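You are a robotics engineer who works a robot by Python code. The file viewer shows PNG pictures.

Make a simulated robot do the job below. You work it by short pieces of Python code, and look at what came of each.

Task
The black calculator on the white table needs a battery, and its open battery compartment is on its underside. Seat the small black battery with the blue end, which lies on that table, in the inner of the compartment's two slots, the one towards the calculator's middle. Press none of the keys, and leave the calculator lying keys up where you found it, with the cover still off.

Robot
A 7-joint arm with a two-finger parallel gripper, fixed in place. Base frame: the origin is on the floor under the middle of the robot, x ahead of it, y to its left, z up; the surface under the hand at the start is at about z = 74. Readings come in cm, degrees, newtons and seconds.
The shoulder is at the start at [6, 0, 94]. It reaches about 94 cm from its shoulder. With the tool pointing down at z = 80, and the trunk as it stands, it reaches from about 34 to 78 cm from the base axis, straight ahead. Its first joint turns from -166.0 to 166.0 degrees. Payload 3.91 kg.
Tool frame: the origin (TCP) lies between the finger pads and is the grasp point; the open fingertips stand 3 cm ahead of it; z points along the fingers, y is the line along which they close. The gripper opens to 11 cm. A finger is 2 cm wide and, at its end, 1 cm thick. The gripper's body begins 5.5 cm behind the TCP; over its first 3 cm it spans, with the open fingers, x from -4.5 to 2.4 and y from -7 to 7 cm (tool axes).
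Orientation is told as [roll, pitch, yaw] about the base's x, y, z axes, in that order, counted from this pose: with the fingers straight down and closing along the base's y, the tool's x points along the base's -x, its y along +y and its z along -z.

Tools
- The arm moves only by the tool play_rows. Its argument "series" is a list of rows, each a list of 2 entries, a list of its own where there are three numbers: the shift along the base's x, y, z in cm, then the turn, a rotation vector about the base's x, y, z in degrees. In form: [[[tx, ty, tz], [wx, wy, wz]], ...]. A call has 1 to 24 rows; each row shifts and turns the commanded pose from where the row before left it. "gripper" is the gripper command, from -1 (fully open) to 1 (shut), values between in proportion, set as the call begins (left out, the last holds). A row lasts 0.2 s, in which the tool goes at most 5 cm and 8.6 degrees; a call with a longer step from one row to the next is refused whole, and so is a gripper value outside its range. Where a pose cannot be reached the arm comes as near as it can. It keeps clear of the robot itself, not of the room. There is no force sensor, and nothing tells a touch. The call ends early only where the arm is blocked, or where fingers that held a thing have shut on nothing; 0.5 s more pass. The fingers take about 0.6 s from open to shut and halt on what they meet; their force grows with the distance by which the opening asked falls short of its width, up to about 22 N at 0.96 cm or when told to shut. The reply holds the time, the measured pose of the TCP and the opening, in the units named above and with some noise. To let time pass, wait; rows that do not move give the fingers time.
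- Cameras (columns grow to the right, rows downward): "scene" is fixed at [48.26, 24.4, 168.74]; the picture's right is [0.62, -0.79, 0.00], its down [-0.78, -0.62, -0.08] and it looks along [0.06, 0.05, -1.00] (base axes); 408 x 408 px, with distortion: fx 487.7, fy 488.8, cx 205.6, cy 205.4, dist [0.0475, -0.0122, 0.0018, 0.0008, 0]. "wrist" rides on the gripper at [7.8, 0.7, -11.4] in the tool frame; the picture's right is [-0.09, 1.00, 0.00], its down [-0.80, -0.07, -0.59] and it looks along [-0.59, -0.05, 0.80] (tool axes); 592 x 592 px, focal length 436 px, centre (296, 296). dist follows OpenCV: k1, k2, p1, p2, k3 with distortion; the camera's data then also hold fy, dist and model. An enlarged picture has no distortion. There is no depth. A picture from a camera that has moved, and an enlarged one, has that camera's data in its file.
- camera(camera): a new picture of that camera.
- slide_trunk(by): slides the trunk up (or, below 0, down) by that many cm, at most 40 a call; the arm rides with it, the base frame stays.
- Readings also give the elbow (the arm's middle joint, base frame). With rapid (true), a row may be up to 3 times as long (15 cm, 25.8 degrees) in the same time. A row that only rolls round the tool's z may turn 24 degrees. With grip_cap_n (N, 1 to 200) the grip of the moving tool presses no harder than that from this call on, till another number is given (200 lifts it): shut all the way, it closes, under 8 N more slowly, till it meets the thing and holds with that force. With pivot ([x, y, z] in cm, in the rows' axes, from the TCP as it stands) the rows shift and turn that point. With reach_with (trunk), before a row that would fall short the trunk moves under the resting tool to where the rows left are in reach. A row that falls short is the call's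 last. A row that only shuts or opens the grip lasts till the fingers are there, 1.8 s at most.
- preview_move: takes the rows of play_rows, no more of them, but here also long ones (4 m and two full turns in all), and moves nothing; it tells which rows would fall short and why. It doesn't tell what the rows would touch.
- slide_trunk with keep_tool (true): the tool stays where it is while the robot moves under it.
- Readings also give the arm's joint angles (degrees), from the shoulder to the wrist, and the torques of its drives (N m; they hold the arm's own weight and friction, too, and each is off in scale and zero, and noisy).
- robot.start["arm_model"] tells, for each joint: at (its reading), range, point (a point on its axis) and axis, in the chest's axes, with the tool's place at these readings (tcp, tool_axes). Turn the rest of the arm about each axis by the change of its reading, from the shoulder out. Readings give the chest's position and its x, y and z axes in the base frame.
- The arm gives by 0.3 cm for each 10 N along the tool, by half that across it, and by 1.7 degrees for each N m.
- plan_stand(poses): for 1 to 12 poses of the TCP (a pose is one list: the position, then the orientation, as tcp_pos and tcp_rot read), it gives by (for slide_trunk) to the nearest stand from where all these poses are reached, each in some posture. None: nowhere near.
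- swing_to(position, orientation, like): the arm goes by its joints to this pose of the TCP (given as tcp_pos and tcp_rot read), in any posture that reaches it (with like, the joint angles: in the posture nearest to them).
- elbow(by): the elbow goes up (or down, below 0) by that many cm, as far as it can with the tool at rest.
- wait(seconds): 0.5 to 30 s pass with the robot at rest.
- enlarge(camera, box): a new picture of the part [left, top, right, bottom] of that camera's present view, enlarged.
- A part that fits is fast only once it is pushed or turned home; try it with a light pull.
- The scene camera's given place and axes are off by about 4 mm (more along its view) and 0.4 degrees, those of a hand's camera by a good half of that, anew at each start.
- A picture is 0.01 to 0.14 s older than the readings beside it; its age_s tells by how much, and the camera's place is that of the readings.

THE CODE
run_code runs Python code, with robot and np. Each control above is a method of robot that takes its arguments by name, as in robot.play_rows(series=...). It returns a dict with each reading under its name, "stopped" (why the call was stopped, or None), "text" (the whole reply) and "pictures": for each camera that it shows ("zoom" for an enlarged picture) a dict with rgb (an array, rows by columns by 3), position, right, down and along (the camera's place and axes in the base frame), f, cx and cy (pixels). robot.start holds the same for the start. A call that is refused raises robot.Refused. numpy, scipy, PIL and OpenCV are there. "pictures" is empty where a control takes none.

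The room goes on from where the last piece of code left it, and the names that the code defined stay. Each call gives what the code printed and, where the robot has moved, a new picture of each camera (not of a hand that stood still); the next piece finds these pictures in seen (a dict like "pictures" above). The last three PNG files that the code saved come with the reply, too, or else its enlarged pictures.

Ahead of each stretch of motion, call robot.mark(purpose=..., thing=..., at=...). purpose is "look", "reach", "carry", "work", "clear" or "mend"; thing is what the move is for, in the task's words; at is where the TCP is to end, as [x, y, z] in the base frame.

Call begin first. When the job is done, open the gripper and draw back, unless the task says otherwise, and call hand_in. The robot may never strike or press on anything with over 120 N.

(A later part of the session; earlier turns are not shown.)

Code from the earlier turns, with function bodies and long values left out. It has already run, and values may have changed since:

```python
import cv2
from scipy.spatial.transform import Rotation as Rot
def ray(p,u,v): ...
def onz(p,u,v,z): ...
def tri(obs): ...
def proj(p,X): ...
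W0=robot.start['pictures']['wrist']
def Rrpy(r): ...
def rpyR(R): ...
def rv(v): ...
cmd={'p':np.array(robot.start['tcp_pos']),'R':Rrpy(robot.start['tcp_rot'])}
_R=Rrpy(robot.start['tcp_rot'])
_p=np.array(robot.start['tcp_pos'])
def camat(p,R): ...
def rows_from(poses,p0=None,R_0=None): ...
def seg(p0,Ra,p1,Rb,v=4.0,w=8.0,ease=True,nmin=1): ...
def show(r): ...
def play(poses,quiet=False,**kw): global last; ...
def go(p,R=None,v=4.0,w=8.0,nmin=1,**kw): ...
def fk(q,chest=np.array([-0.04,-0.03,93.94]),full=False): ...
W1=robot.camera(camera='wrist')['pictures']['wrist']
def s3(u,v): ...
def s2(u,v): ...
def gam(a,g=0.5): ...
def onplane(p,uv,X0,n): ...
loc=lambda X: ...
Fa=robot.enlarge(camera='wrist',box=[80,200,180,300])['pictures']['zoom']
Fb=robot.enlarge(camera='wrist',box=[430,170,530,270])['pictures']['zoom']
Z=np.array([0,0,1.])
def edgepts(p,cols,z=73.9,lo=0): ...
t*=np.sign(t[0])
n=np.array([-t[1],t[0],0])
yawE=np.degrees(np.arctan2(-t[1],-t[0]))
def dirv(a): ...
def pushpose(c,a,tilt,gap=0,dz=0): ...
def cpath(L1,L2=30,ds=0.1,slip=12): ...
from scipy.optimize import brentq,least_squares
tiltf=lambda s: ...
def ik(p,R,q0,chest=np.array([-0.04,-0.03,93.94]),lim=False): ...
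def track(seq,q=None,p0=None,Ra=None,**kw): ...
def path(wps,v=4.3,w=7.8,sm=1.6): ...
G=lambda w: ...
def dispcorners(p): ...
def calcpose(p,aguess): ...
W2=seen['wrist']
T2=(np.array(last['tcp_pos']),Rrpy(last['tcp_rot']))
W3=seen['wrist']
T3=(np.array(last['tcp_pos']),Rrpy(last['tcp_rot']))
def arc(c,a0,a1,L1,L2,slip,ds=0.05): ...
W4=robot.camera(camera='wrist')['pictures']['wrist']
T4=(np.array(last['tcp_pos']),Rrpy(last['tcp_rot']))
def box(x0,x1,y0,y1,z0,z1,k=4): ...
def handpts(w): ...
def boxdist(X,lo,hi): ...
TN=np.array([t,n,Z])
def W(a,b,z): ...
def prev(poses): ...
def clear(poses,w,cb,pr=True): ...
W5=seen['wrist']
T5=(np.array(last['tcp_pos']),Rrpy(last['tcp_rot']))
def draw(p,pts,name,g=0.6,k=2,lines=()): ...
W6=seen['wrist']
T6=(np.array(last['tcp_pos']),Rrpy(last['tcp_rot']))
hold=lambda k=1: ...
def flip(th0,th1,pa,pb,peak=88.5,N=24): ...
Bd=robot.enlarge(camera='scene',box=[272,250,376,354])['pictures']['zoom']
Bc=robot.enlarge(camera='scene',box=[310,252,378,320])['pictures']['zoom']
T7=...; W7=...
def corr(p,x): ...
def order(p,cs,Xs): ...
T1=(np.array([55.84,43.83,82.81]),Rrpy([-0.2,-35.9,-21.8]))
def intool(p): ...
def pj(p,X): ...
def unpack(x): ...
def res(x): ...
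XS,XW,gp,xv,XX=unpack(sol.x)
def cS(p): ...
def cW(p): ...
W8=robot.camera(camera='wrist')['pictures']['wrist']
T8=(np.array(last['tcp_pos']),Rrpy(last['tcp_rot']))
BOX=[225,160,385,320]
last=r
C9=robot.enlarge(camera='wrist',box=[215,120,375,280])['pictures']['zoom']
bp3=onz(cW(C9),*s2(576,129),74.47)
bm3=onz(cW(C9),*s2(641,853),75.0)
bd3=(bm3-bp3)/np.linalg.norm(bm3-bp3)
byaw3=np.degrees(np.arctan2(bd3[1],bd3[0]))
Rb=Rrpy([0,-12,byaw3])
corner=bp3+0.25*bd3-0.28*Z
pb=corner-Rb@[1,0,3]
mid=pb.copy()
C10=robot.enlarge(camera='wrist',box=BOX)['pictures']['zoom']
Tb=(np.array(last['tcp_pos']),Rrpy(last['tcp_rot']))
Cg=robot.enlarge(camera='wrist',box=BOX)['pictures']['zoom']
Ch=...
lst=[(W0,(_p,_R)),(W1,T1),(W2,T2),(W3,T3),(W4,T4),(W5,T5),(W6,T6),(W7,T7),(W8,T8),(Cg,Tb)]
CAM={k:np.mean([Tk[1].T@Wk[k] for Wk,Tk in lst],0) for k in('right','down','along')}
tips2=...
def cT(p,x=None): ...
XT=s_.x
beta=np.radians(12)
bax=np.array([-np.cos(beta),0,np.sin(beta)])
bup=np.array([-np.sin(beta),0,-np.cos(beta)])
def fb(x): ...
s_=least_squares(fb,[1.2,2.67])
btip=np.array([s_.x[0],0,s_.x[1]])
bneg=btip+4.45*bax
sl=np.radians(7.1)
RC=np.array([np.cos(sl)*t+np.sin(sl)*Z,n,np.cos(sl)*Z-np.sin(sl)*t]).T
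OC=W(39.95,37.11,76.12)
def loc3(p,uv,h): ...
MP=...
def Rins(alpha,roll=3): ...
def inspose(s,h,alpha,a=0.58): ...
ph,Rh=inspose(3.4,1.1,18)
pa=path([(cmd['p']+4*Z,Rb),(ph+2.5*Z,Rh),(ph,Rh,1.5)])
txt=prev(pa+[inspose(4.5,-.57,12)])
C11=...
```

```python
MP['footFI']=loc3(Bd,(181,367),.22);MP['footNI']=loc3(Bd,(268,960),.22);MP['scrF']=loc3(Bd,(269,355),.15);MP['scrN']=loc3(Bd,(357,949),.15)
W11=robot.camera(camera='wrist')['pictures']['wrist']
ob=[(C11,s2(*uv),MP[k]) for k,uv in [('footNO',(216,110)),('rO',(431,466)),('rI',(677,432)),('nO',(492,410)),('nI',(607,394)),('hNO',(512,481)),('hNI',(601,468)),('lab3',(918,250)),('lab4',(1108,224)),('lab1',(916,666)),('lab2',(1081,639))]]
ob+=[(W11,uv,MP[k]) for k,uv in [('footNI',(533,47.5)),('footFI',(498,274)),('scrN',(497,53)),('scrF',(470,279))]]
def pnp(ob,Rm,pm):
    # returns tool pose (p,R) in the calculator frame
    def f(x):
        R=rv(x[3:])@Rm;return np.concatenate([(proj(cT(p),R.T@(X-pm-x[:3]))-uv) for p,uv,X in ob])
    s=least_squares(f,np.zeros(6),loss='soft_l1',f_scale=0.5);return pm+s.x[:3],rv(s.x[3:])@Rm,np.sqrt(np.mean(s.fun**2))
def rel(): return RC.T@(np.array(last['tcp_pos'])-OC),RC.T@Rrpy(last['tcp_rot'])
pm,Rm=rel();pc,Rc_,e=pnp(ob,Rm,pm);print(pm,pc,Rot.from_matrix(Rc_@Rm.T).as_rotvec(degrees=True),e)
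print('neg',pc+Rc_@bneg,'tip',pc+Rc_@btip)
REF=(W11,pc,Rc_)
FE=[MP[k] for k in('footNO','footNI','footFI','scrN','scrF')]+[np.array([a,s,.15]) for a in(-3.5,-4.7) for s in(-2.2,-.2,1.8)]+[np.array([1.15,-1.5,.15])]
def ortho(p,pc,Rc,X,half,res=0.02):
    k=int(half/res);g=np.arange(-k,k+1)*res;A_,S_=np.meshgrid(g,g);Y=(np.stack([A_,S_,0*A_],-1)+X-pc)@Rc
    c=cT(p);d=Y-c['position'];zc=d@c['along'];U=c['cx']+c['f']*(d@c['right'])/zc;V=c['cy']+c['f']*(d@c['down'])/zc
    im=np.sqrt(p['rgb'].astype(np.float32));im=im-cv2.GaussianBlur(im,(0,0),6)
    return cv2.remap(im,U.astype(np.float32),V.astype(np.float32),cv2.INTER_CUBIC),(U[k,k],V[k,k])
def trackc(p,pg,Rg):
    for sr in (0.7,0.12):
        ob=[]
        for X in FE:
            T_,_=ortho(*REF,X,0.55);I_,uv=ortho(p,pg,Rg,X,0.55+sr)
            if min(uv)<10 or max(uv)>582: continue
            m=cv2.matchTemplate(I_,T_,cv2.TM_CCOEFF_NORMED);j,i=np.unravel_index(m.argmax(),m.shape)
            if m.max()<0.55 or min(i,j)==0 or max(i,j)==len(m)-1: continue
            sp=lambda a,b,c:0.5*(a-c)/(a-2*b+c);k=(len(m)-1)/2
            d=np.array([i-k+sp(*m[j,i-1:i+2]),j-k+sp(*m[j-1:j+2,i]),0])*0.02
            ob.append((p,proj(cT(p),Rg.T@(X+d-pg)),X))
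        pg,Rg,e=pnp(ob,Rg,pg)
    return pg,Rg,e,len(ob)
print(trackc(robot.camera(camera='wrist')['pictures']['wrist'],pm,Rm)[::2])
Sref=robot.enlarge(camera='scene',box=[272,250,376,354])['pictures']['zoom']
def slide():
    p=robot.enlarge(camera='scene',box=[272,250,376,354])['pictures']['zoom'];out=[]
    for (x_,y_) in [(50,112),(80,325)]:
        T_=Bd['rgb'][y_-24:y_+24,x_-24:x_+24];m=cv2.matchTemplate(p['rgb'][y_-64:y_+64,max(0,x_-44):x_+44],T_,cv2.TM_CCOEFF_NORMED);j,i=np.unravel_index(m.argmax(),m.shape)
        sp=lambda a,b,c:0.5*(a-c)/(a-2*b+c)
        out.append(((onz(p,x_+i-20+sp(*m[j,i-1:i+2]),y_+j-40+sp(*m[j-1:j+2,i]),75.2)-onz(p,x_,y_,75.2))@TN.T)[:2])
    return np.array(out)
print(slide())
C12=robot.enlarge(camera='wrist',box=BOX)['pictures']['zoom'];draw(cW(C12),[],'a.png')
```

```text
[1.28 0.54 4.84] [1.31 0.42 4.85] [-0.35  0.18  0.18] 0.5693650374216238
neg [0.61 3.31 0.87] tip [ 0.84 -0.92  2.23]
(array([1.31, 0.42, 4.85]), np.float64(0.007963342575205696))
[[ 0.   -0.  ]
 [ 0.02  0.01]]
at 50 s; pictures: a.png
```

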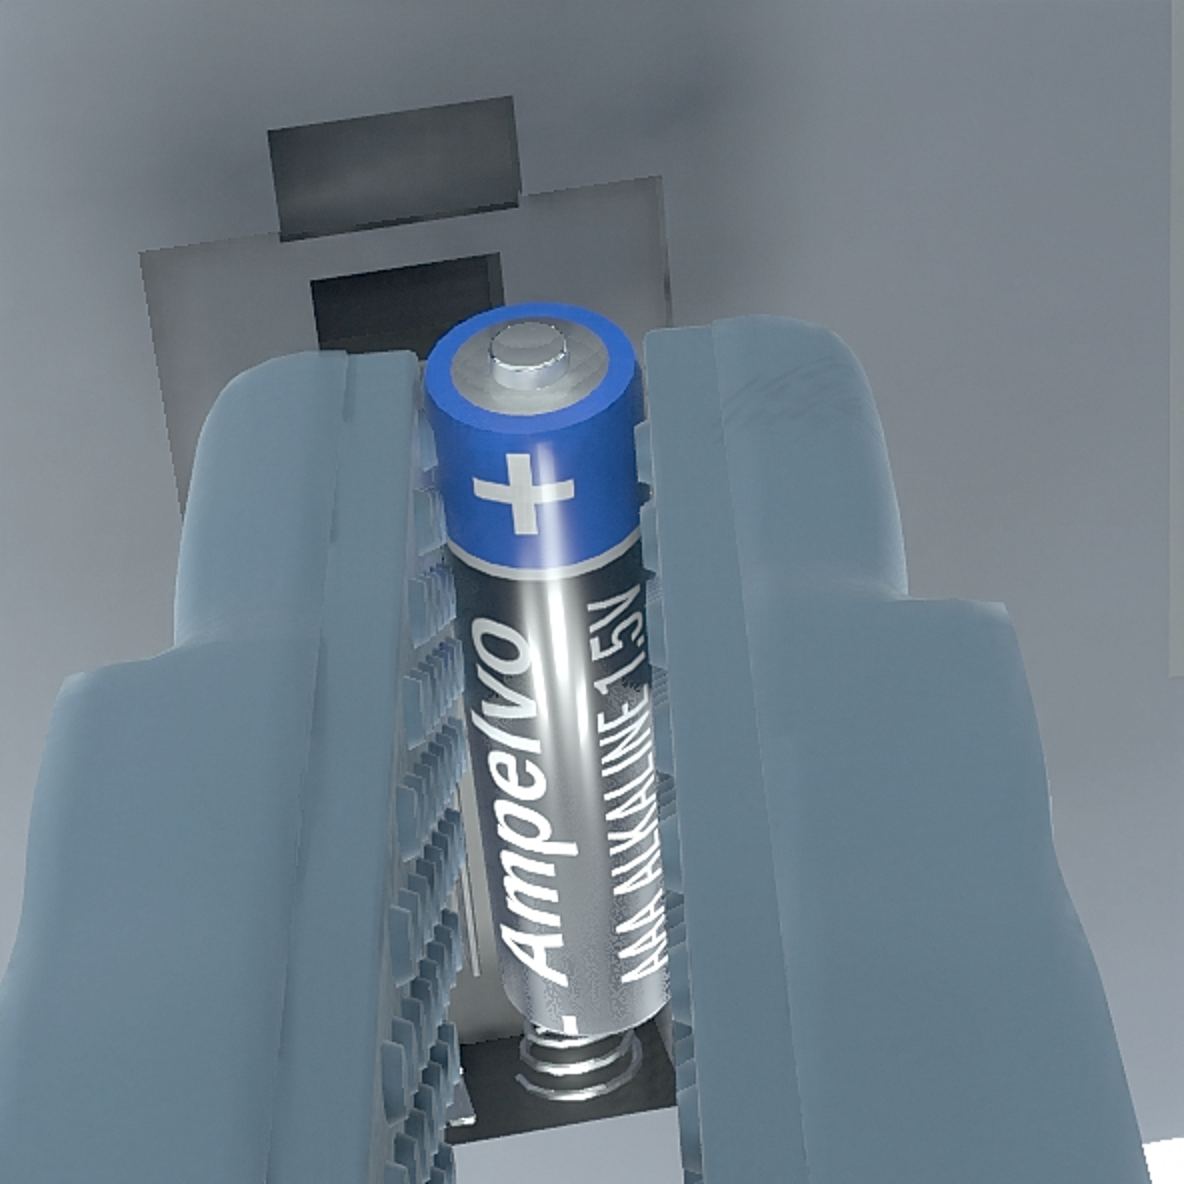

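```python
def relpose(s,h,alpha,a=0.6,phi=8):
    d=np.array([0,np.cos(np.radians(alpha)),-np.sin(np.radians(alpha))]);R=rv(phi*d)@Rrpy([0,alpha-12,90])
    return np.array([a,s,h])-R@bneg,R
def look(name='a.png',guess=None,box=None):
    global pc,Rc_,Cl,Wl
    Wl=robot.camera(camera='wrist')['pictures']['wrist'];sl_=slide();pg,Rg=rel() if guess is None else guess
    if guess is None: pg=pg-np.r_[sl_.mean(0),0]
    pc,Rc_,e,k=trackc(Wl,pg,Rg)
    print('fit',round(e,2),k,'neg',pc+Rc_@bneg,'tip',pc+Rc_@btip,'calc slid',sl_.ravel())
    Cl=robot.enlarge(camera='wrist',box=BOX if box is None else box)['pictures']['zoom'];draw(Cl,[],name)
def tobase(p,R): return cmd['p']+RC@(p-pc),RC@R@Rc_.T@RC.T@cmd['R']
tp=relpose(3.65,-0.42,17);print(tp[1][:,2])
p1=tobase(*relpose(3.45,0.55,17.5));p2=tobase(*tp)
robot.mark(purpose='carry',thing='battery',at=list(p2[0]))
r=play(path([p1,p2],v=0.35,w=1.5));look()
```

```text
[-0.14 -0.08 -0.99]
t 51.3 pos [55.34, -1.47, 79.74] rot [0.6, 4.9, 43.1] w 0.9 stop None
  q [31.8, 41.5, 43.1, 103.5, 142.7, -54.7, 166.1] tau [-0.76, -18.67, 5.13, -6.36, -0.16, -0.19, 0.04]  cmd-meas [0.07 0.02 0.23]
fit 0.34 12 neg [ 0.6   3.55 -0.41] tip [ 0.61 -0.7   0.92] calc slid [ 0.   -0.    0.02  0.02]
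at 51 s; pictures: scene, wrist, a.png
```

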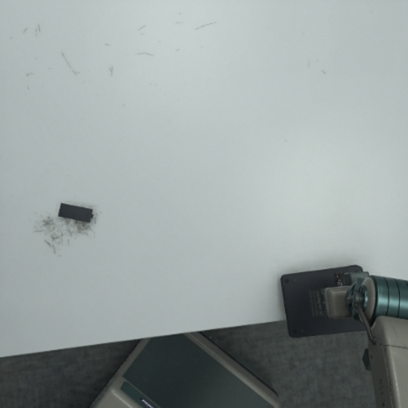

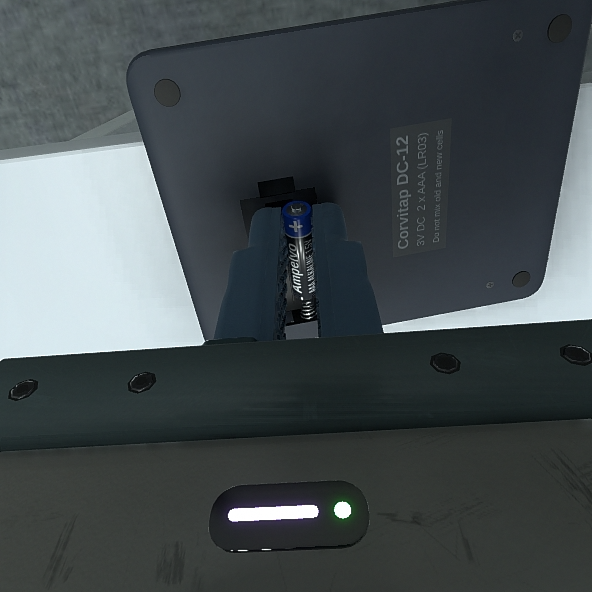

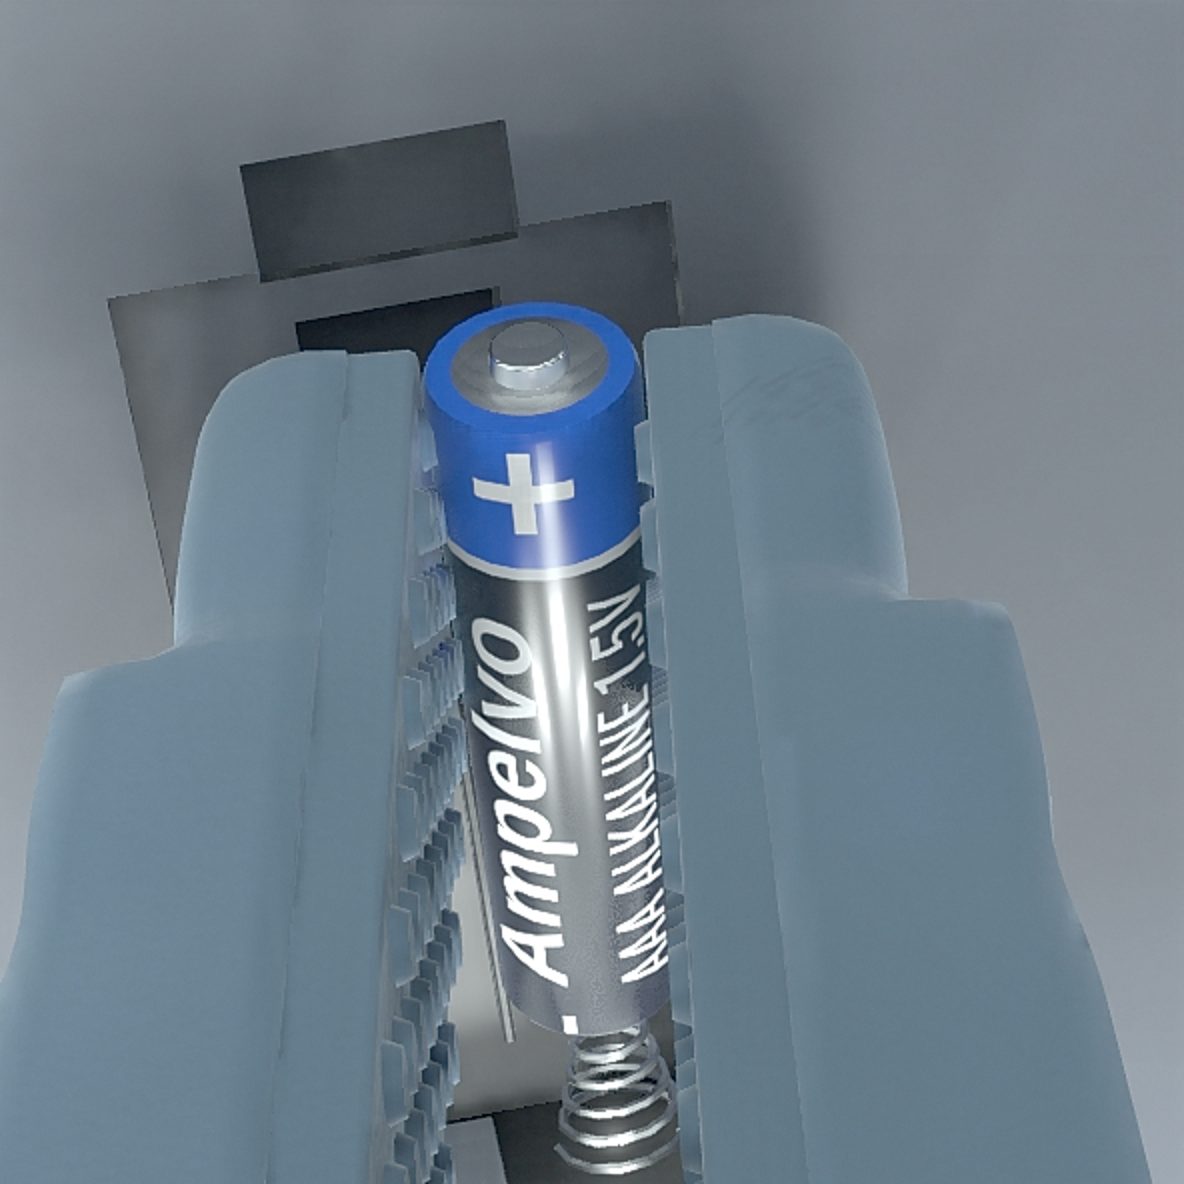

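```python
C_free=Cl
p1=tobase(*relpose(3.85,-0.52,16.5));p2=tobase(*relpose(4.22,-0.53,15.5))
robot.mark(purpose='work',thing='battery',at=list(p2[0]))
r=play(path([p1,p2],v=0.2,w=1.0));look()
```

```text
t 52.5 pos [55.73, -0.99, 79.73] rot [0.3, 3.1, 43.1] w 0.9 stop None
  q [32.1, 41.6, 43.4, 103.8, 142.7, -52.8, 166.2] tau [-0.13, -19.17, 5.57, -5.83, -0.02, -0.07, -0.03]  cmd-meas [ 0.07 -0.08  0.02]
fit 0.51 11 neg [ 0.62  4.07 -0.56] tip [ 0.55 -0.21  0.66] calc slid [-0.05  0.02  0.1   0.03]
at 53 s; pictures: scene, wrist, a.png
```

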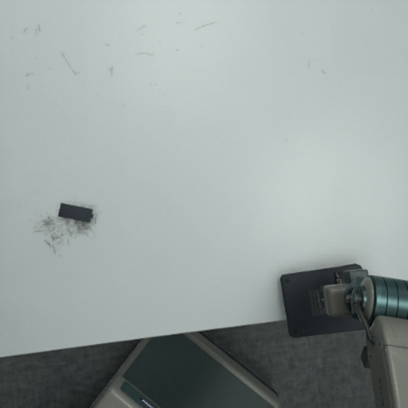

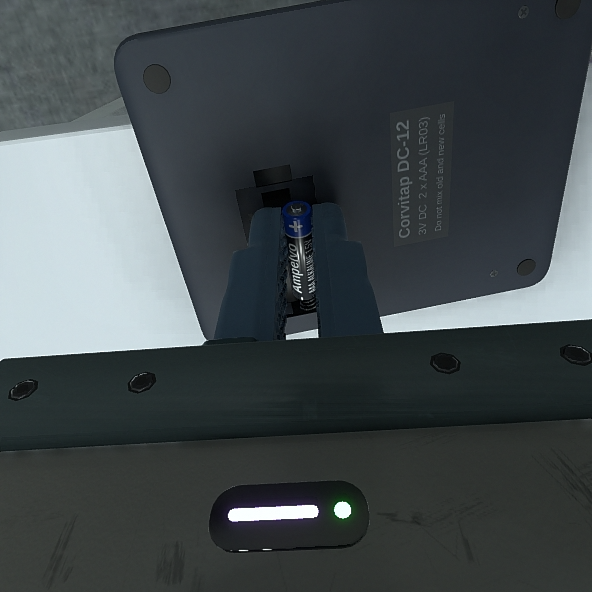

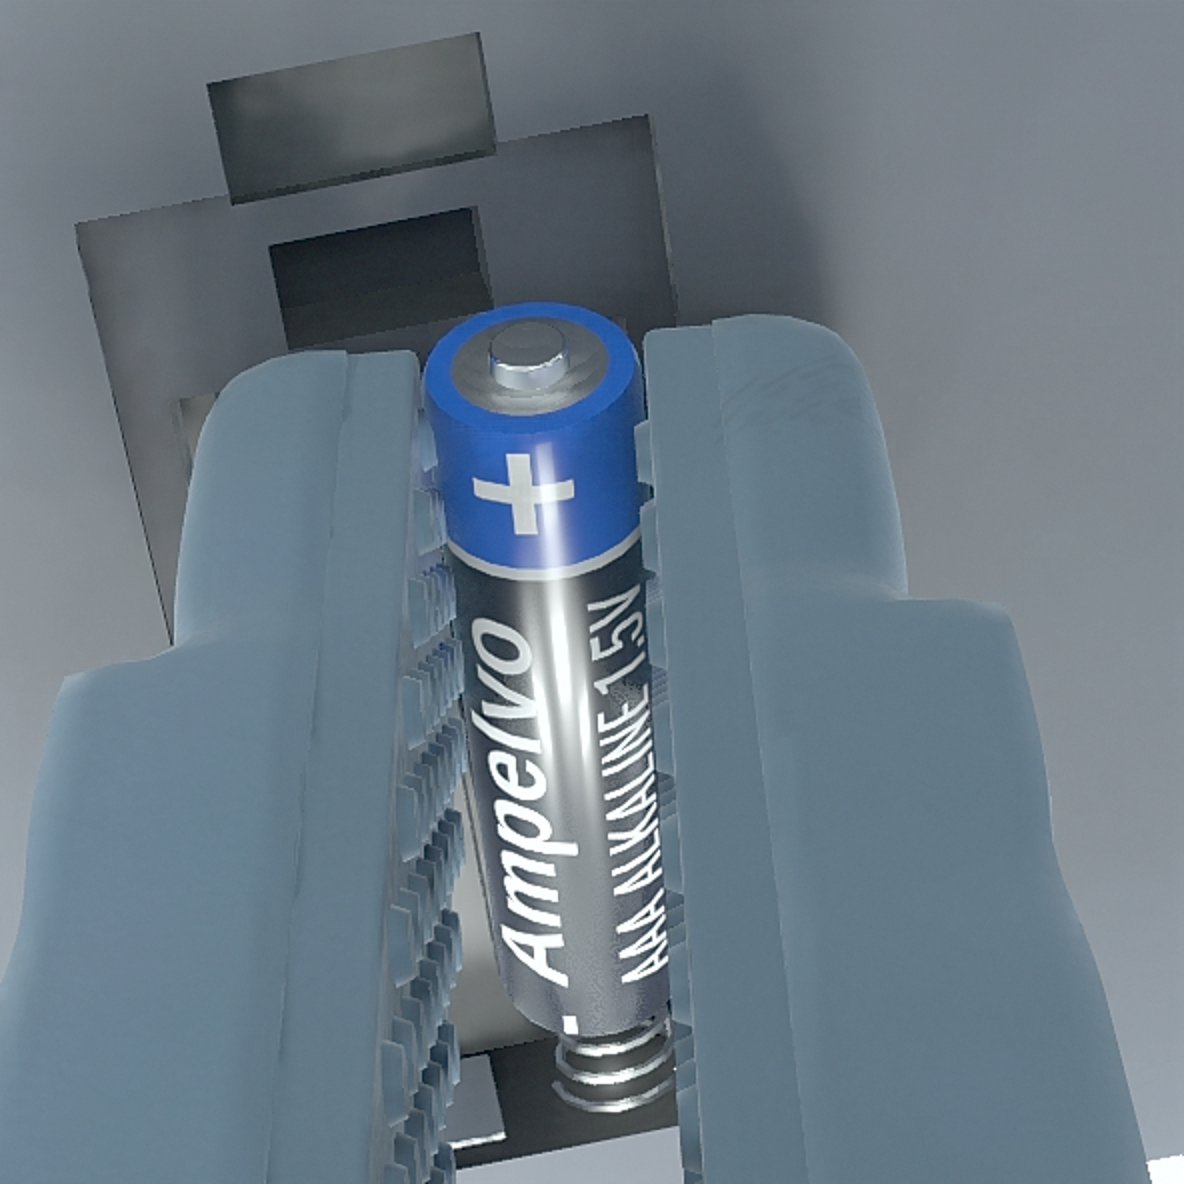

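```python
p2=tobase(*relpose(3.98,-0.57,15.9,a=0.58))
robot.mark(purpose='carry',thing='battery',at=list(p2[0]))
r=go(*p2)
robot.mark(purpose='clear',thing='battery',at=list(p2[0]+2*Z))
r=play(hold(3)+path([(cmd['p']+2*Z,cmd['R'],1.0)]),gripper=G(1.6))
look(box=[200,110,420,330])
```

```text
t 53.1 pos [55.77, -1.04, 79.72] rot [0.9, 3.1, 44.1] w 0.9 stop None
  q [32.4, 41.9, 43.8, 103.6, 142.9, -53.1, 164.9] tau [-0.43, -18.69, 5.71, -6.27, 0.0, -0.17, 0.01]  cmd-meas [-0.02 -0.1   0.02]
t 55.0 pos [55.64, -1.12, 81.69] rot [0.8, 3.0, 44.1] w 1.56 stop None
  q [33.3, 40.1, 44.9, 103.0, 144.6, -55.1, 163.6] tau [-0.5, -18.44, 5.22, -6.19, -0.07, -0.26, 0.01]  cmd-meas [ 0.11 -0.02  0.05]
fit 0.07 11 neg [0.61 4.04 1.39] tip [ 0.63 -0.25  2.58] calc slid [0.25 0.06 0.37 0.09]
at 55 s; pictures: scene, wrist, a.png
```

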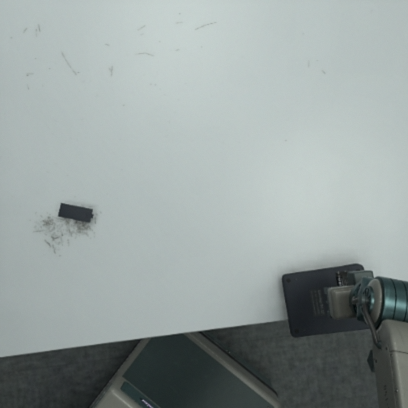

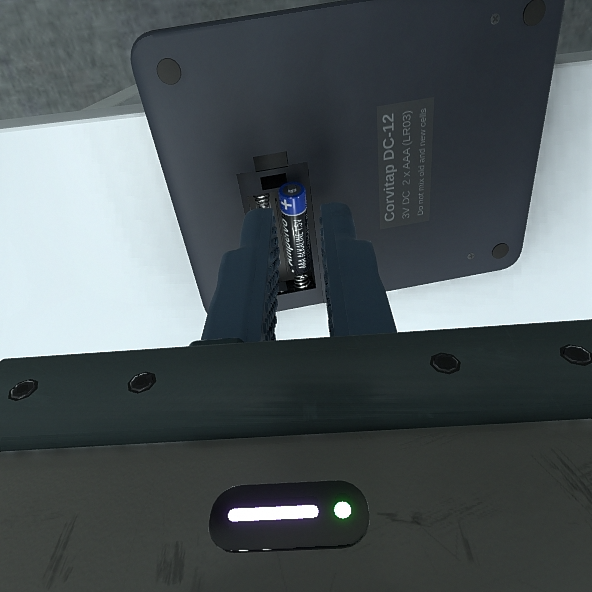

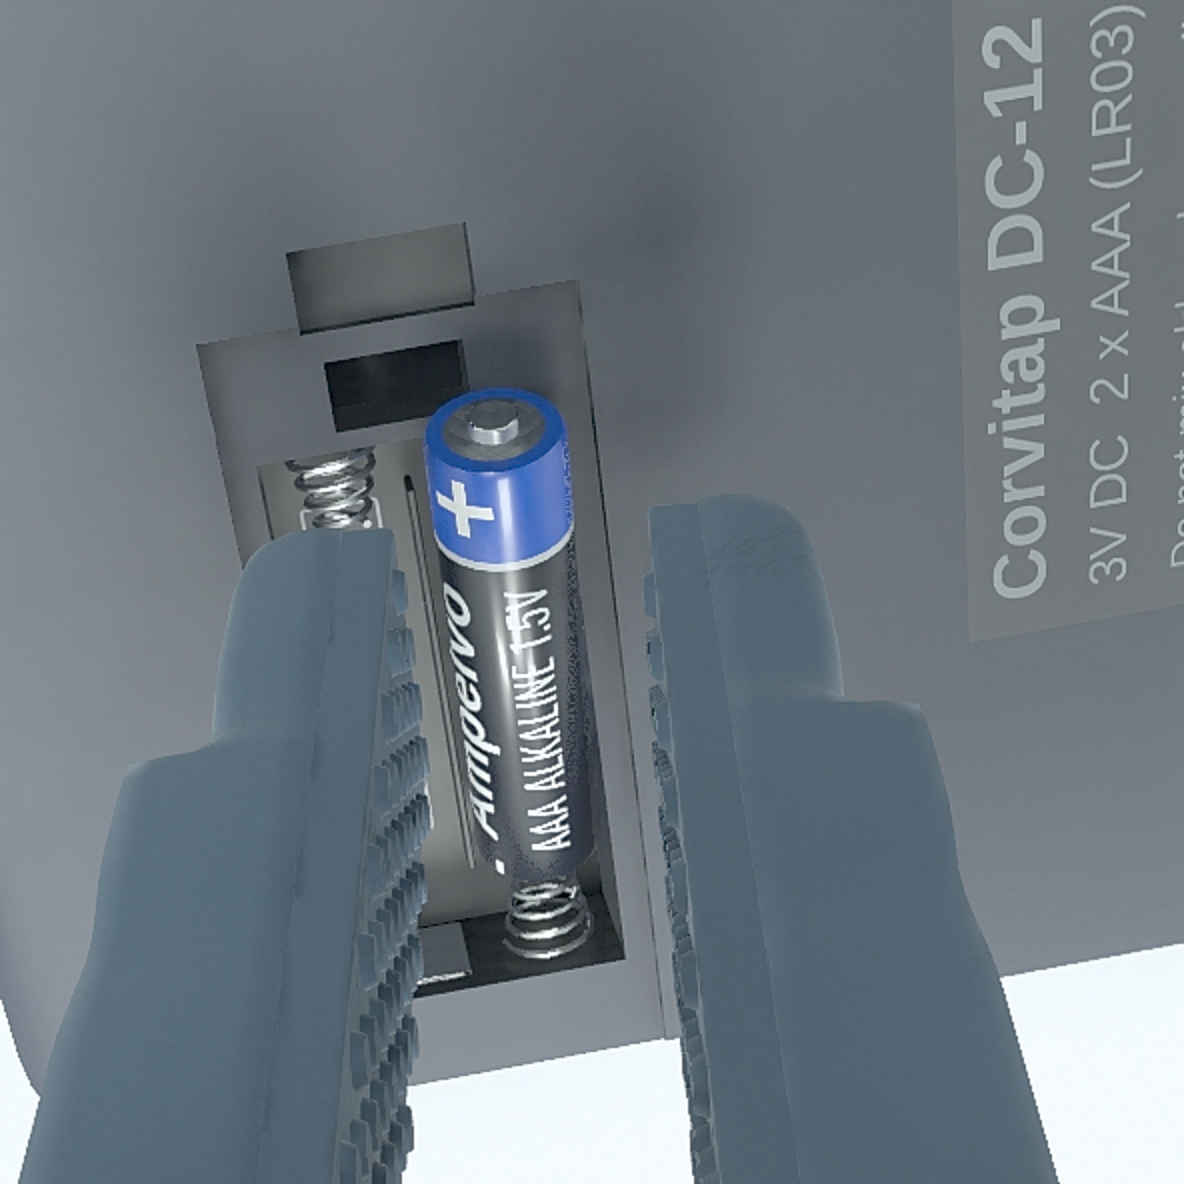

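```python
V13=(Cl,pc.copy(),Rc_.copy())
def updcalc():
    global RC,OC
    Rn=Rrpy(last['tcp_rot'])@Rc_.T;print('calc rot change',Rot.from_matrix(Rn@RC.T).as_rotvec(degrees=True)@TN.T);RC=Rn;OC=np.array(last['tcp_pos'])-RC@pc;print('OC',OC@TN.T)
updcalc()
def sqpose(sn,hn,theta,w,a=0.95):
    R=rv([-theta,0,0])@Rrpy([0,0,180]);return np.array([a,sn,hn])-R@[0,w/2,3],R
hv=tobase(*sqpose(-0.55,2.3,14,7.0))
pa=path([hv],w=8.4,sm=1.2);print(prev(pa))
robot.mark(purpose='reach',thing='battery',at=list(hv[0]))
r=play(pa,gripper=G(7.0))
W14=robot.camera(camera='wrist')['pictures']['wrist'];BQ=[165,90,435,360]
C14=robot.enlarge(camera='wrist',box=BQ)['pictures']['zoom']
def cC(p,pc,Rc):
    q=cT(p);q['position']=pc+Rc@q['position']
    for k in('right','down','along'): q[k]=Rc@q[k]
    return q
draw(cC(C14,*rel()),list(MP.values()),'a.png')
```

```text
calc rot change [ 0.4  -0.08  0.65]
OC [40.04 37.34 76.33]
every row is in reach
t 58.2 pos [57.6, 0.76, 80.99] rot [13.3, 7.3, 136.2] w 7.03 stop None
  q [31.3, 50.9, 56.6, 97.8, 123.0, -72.6, 90.6] tau [-0.1, -19.56, 6.94, -5.62, -0.27, -0.26, -0.04]  cmd-meas [-0.02 -0.03 -0.13]
at 58 s; pictures: scene, wrist, a.png
```

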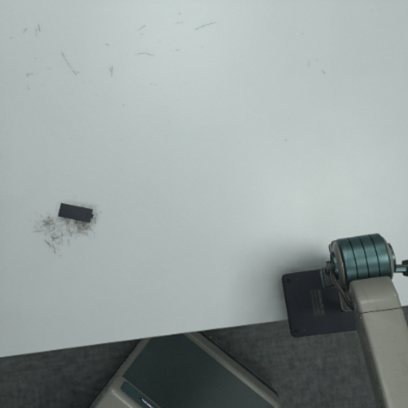

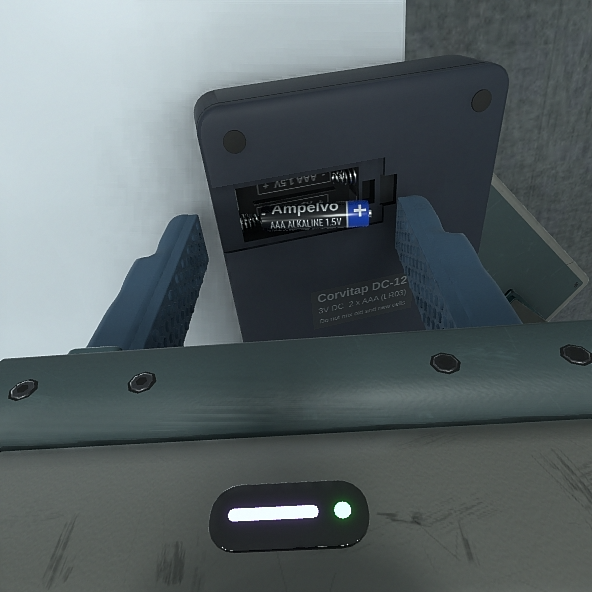

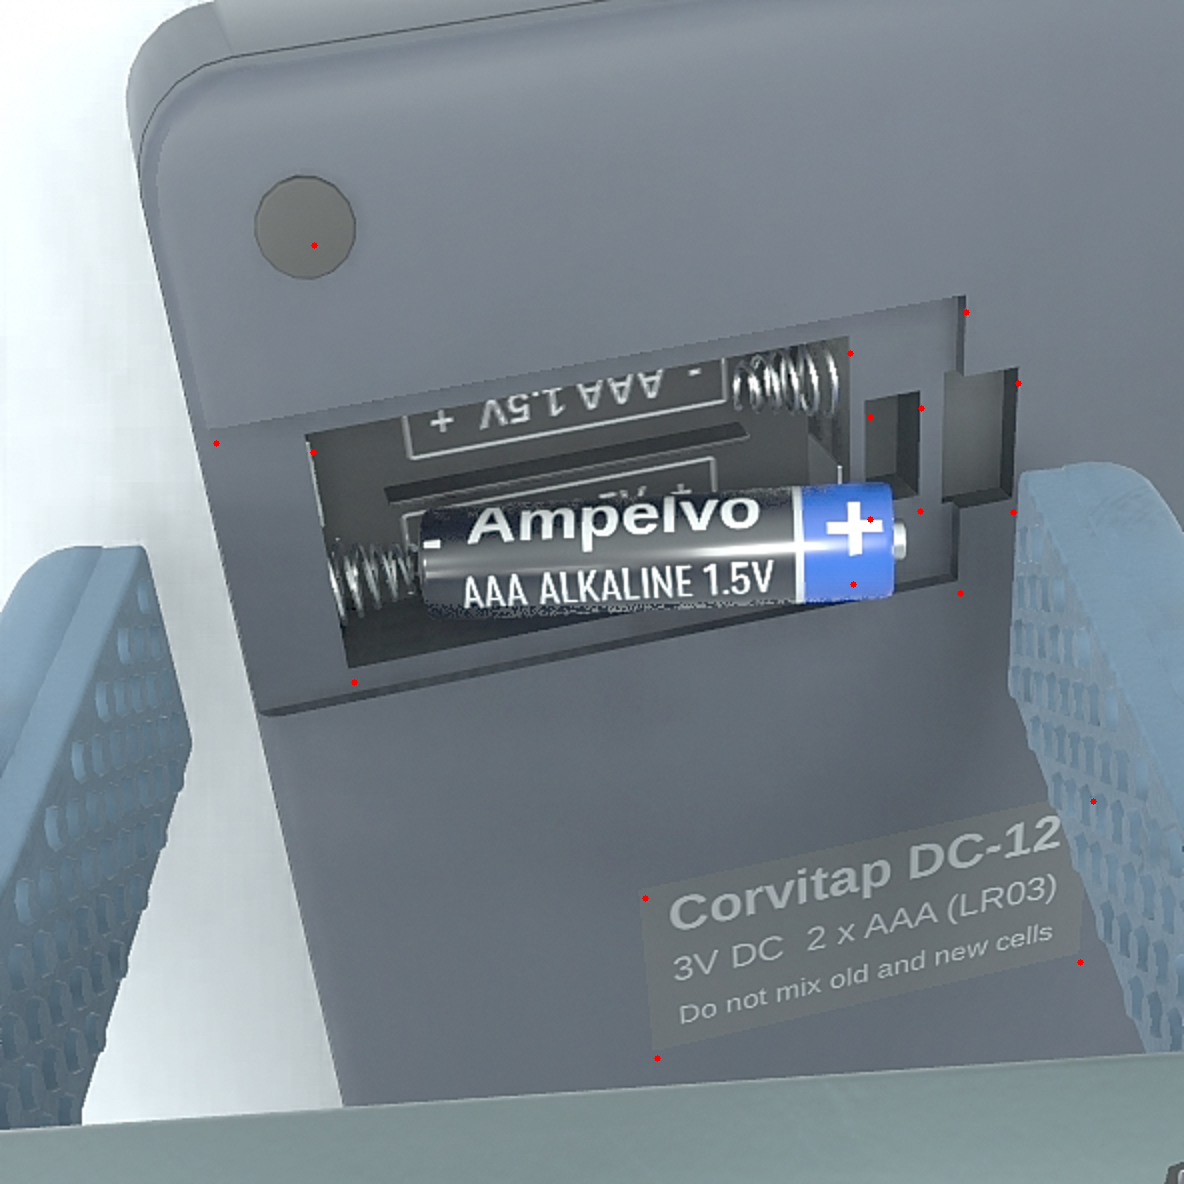

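```python
ob=[(C14,s2(*uv),MP[k]) for k,uv in [('footFO',(305,227)),('rO',(966,295)),('rI',(957,579)),('nO',(1019,367)),('nI',(1013,499)),('hNO',(921,391)),('hFO',(866,400)),('NO',(849,336)),('FO',(305,434)),('FI',(348,668)),('lab4',(1076,951)),('lab1',(639,886)),('lab2',(652,1049))]]+[(W14,(481,100.5),MP['footNO'])]
pm,Rm=rel();pc,Rc_,e=pnp(ob,Rm,pm);print(pm,pc,e,Rot.from_matrix(Rc_@Rm.T).as_rotvec(degrees=True))
REF=(W14,pc.copy(),Rc_.copy())
FE=[MP['footFO'],MP['footNO'],np.array([-3.7,1.7,.15]),np.array([-4.6,1.7,.15]),np.array([-3.7,0.3,.15]),np.array([-4.6,-.6,.15]),np.array([-3.7,-.8,.15]),MP['FO']+[.3,.3,0],MP['FI']+[-.15,.15,0],np.array([2.6,2.0,.05])][:-1]
c14=cC(C14,pc,Rc_);c13=cC(*V13)
print('nub',tri([(c14,*s2(905,541)),(c13,*s2(493,415))]),'plus',tri([(c14,*s2(855,527)),(c13,*s2(461,511))]),'minus',tri([(c14,*s2(432,544)),(c13,*s2(500,867))]))
print('side',onz(c14,*s2(256,708),-0.05),onz(c14,*s2(190,430),-0.05),'plate top',onplane(c14,s2(839,466),[0.98,0,0],np.array([1.,0,0])))
w=last['grip_width'];print('near',pc+Rc_@[0,w/2,3],'far',pc+Rc_@[0,-w/2,3])
C15=robot.enlarge(camera='wrist',box=[300,150,400,250])['pictures']['zoom'];draw(C15,[],'a.png')
C16=robot.enlarge(camera='wrist',box=[205,160,305,260])['pictures']['zoom'];draw(C16,[],'b.png')
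```

```text
[1.06 3.67 4.53] [0.9  3.64 4.45] 0.5697156379740145 [-0.18  0.49  0.1 ]
nub (array([ 0.53, -0.3 ,  0.62]), [0.008650355166107427, 0.008650355166108339]) plus (array([0.88, 0.28, 0.86]), [0.00012104575345483153, 0.00012104575345451245]) minus (array([ 0.91,  3.91, -0.31]), [0.005160777973637303, 0.00516077797363721])
side [-0.27  5.78 -0.05] [ 2.45  5.83 -0.05] plate top [ 0.98  0.03 -0.22]
near [ 0.91 -0.49  2.38] far [0.86 6.33 0.69]
at 58 s; pictures: a.png, b.png
```

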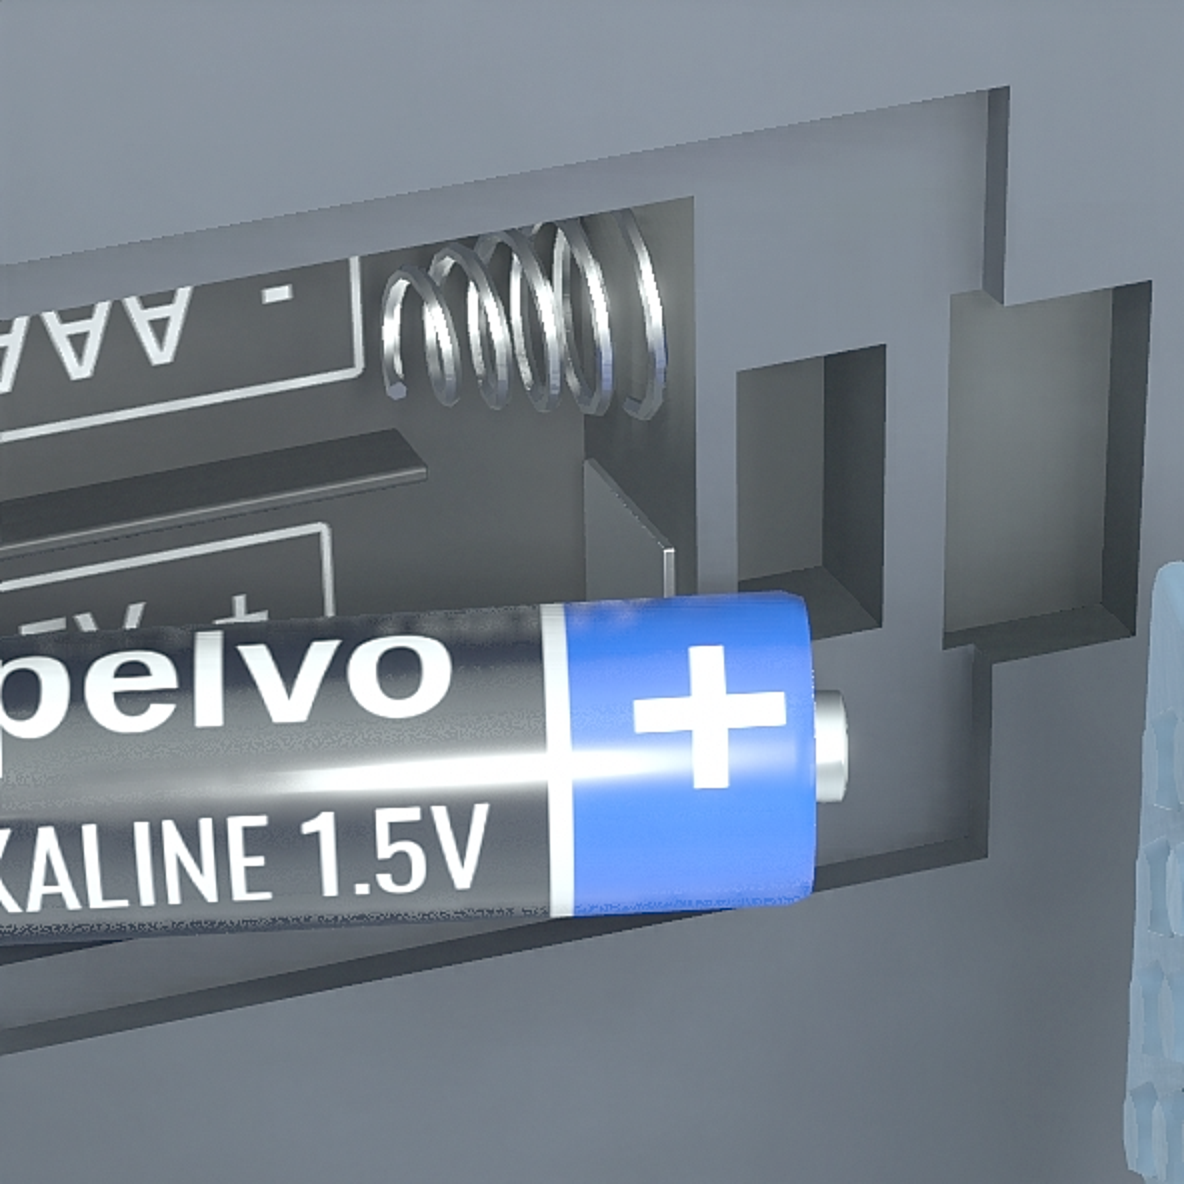

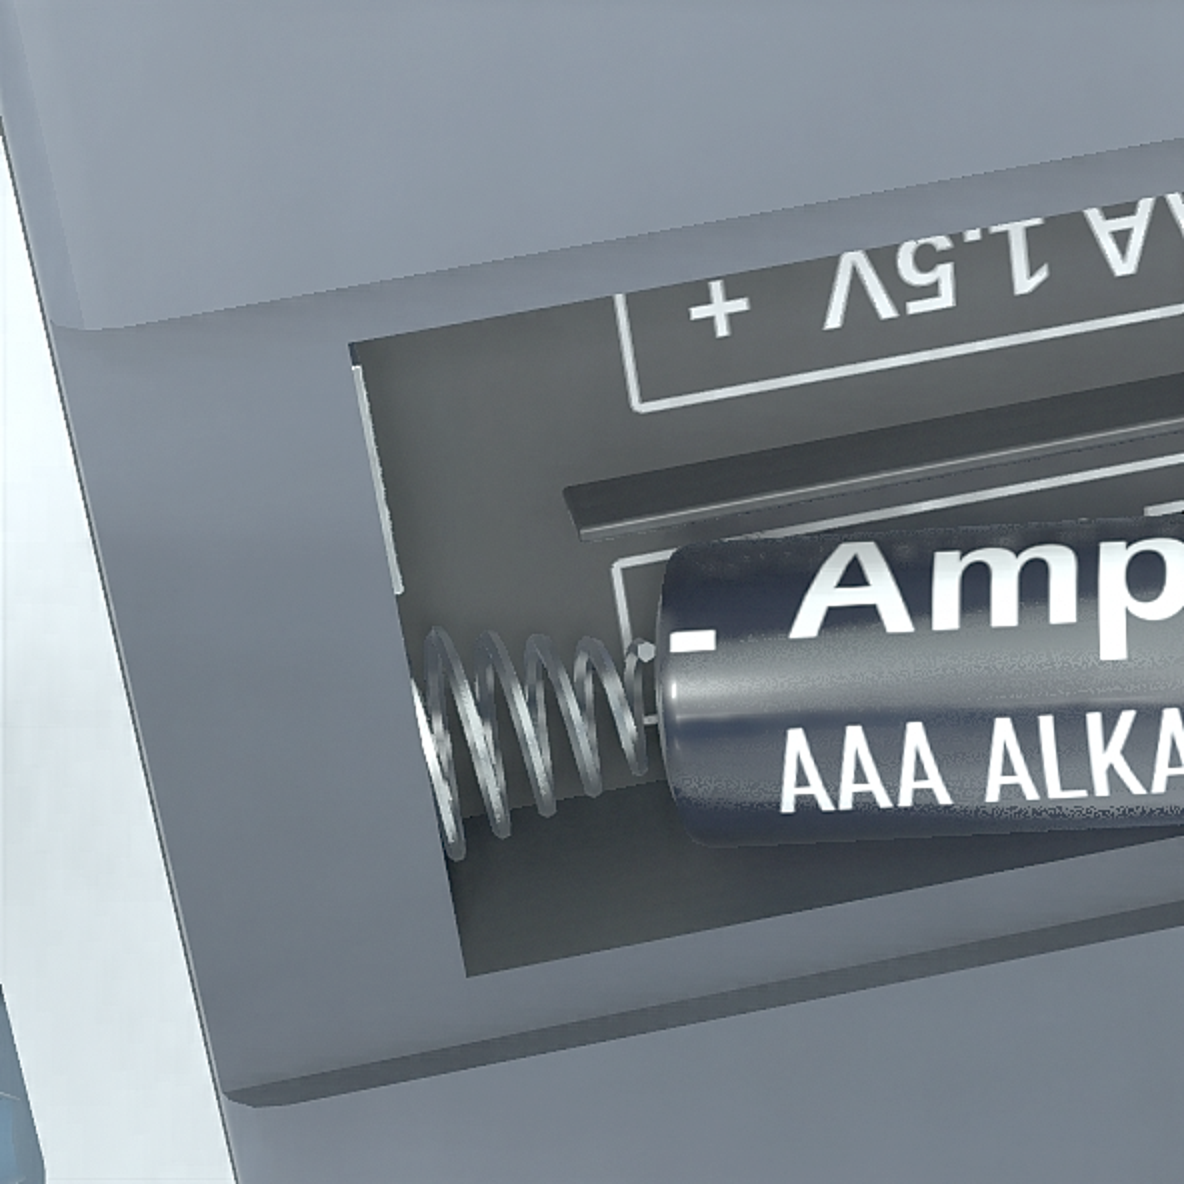

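```python
updcalc()
def look2(name='a.png',box=None):
    global pc,Rc_,Cl,Wl
    Wl=robot.camera(camera='wrist')['pictures']['wrist']
    Cl=robot.enlarge(camera='wrist',box=[170,100,430,360] if box is None else box)['pictures']['zoom'];draw(Cl,[],name)
    pc,Rc_,e,k=trackc(Wl,*rel());w=last['grip_width']
    print('fit',round(e,2),k,'near',pc+Rc_@[0,w/2,3],'far',pc+Rc_@[0,-w/2,3],'rpy',rpyR(Rc_),'vs readings',pc-rel()[0])
tg=tobase(*sqpose(-0.14,0.86,14,6.07))
robot.mark(purpose='reach',thing='battery',at=list(tg[0]))
r=go(*tg,v=0.5);look2()
```

```text
calc rot change [ 0.19 -0.49 -0.08]
OC [40.22 37.39 76.42]
t 59.6 pos [57.64, 0.42, 79.35] rot [13.4, 7.7, 135.6] w 7.03 stop None
  q [30.7, 51.9, 55.2, 98.0, 121.7, -71.2, 91.9] tau [-0.25, -20.54, 7.13, -4.97, -0.25, -0.27, -0.03]  cmd-meas [0.05 0.07 0.12]
fit 0.06 8 near [ 0.97 -0.6   0.89] far [ 1.01  6.22 -0.8 ] rpy [ 13.93   0.12 179.72] vs readings [0.04 0.13 0.16]
at 60 s; pictures: scene, wrist, a.png
```

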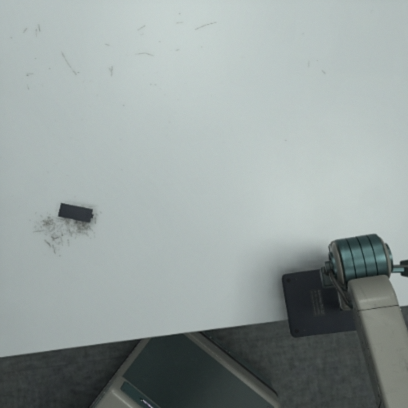

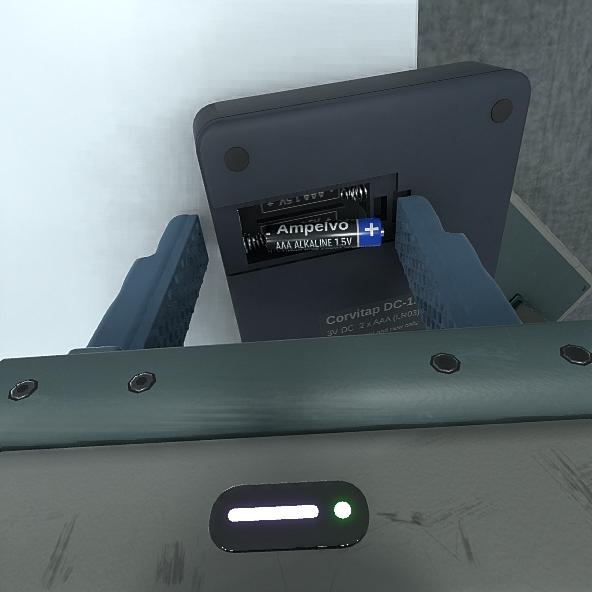

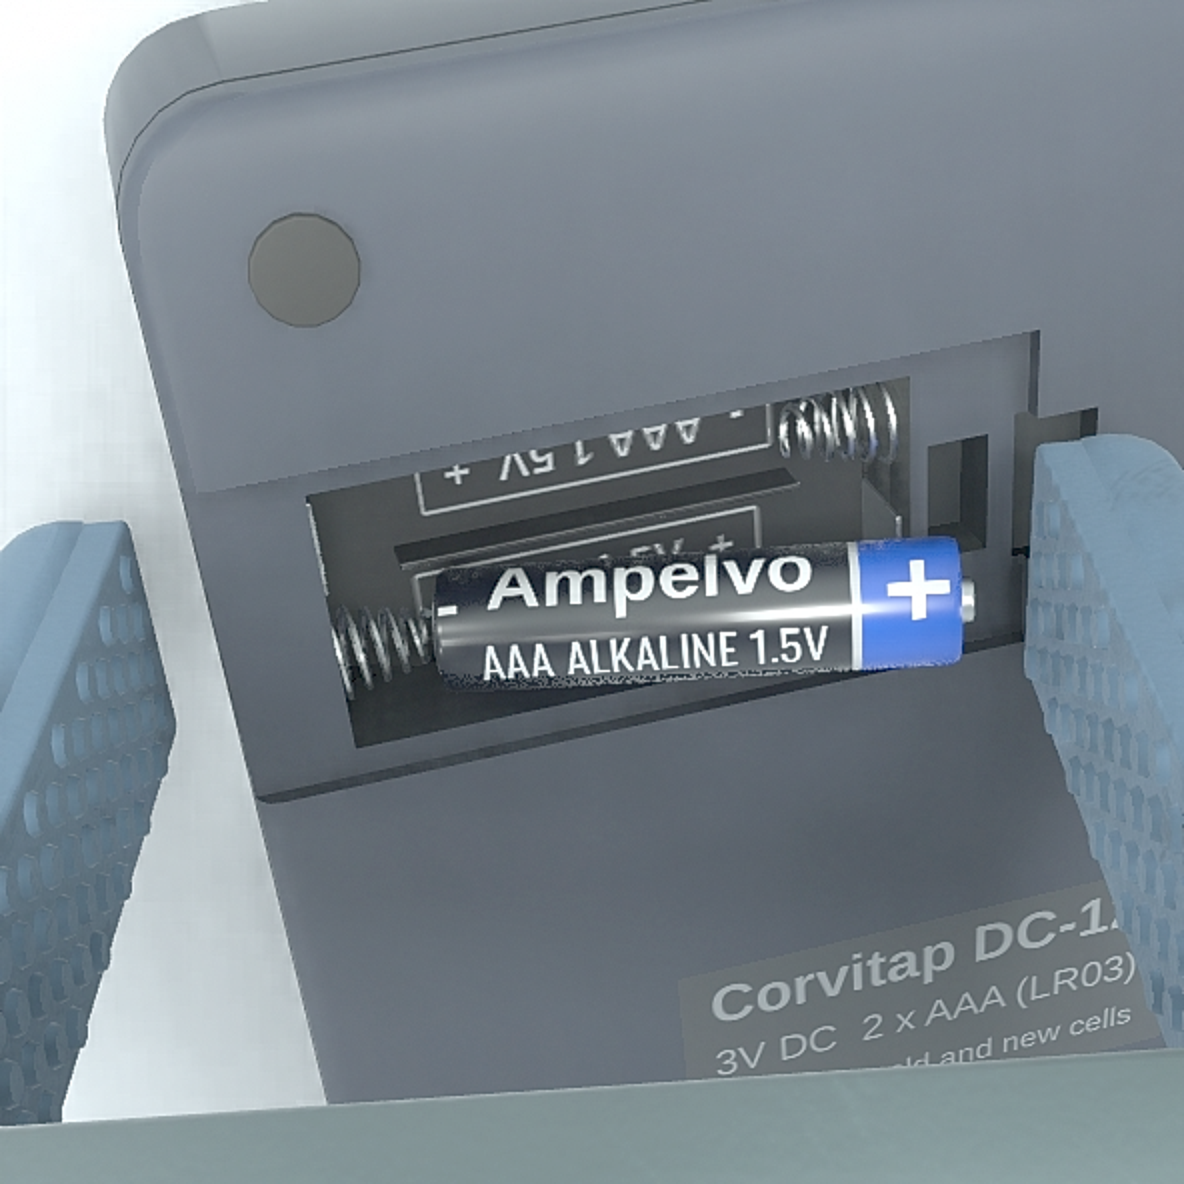

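```python
robot.mark(purpose='work',thing='battery',at=list(cmd['p']))
r=play(hold(1),gripper=G(6.1))
r=play(hold(1),gripper=G(5.55));look2()
C15=robot.enlarge(camera='wrist',box=[315,170,415,270])['pictures']['zoom'];draw(C15,[],'b.png')
```

```text
t 60.2 pos [57.65, 0.41, 79.35] rot [13.4, 7.7, 135.6] w 6.2 stop None
  q [30.7, 51.9, 55.2, 98.0, 121.7, -71.2, 91.9] tau [-0.5, -19.92, 7.17, -5.25, -0.22, -0.28, -0.01]  cmd-meas [0.04 0.08 0.12]
t 60.8 pos [57.65, 0.42, 79.33] rot [13.4, 7.7, 135.6] w 5.56 stop None
  q [30.7, 51.9, 55.1, 98.0, 121.7, -71.2, 91.9] tau [-0.42, -20.21, 7.16, -5.2, -0.18, -0.36, 0.01]  cmd-meas [0.04 0.07 0.14]
fit 0.13 7 near [1.14 0.41 0.65] far [ 1.04  5.81 -0.67] rpy [  13.69    0.12 -178.89] vs readings [0.12 0.41 0.14]
at 61 s; pictures: scene, wrist, a.png, b.png
```

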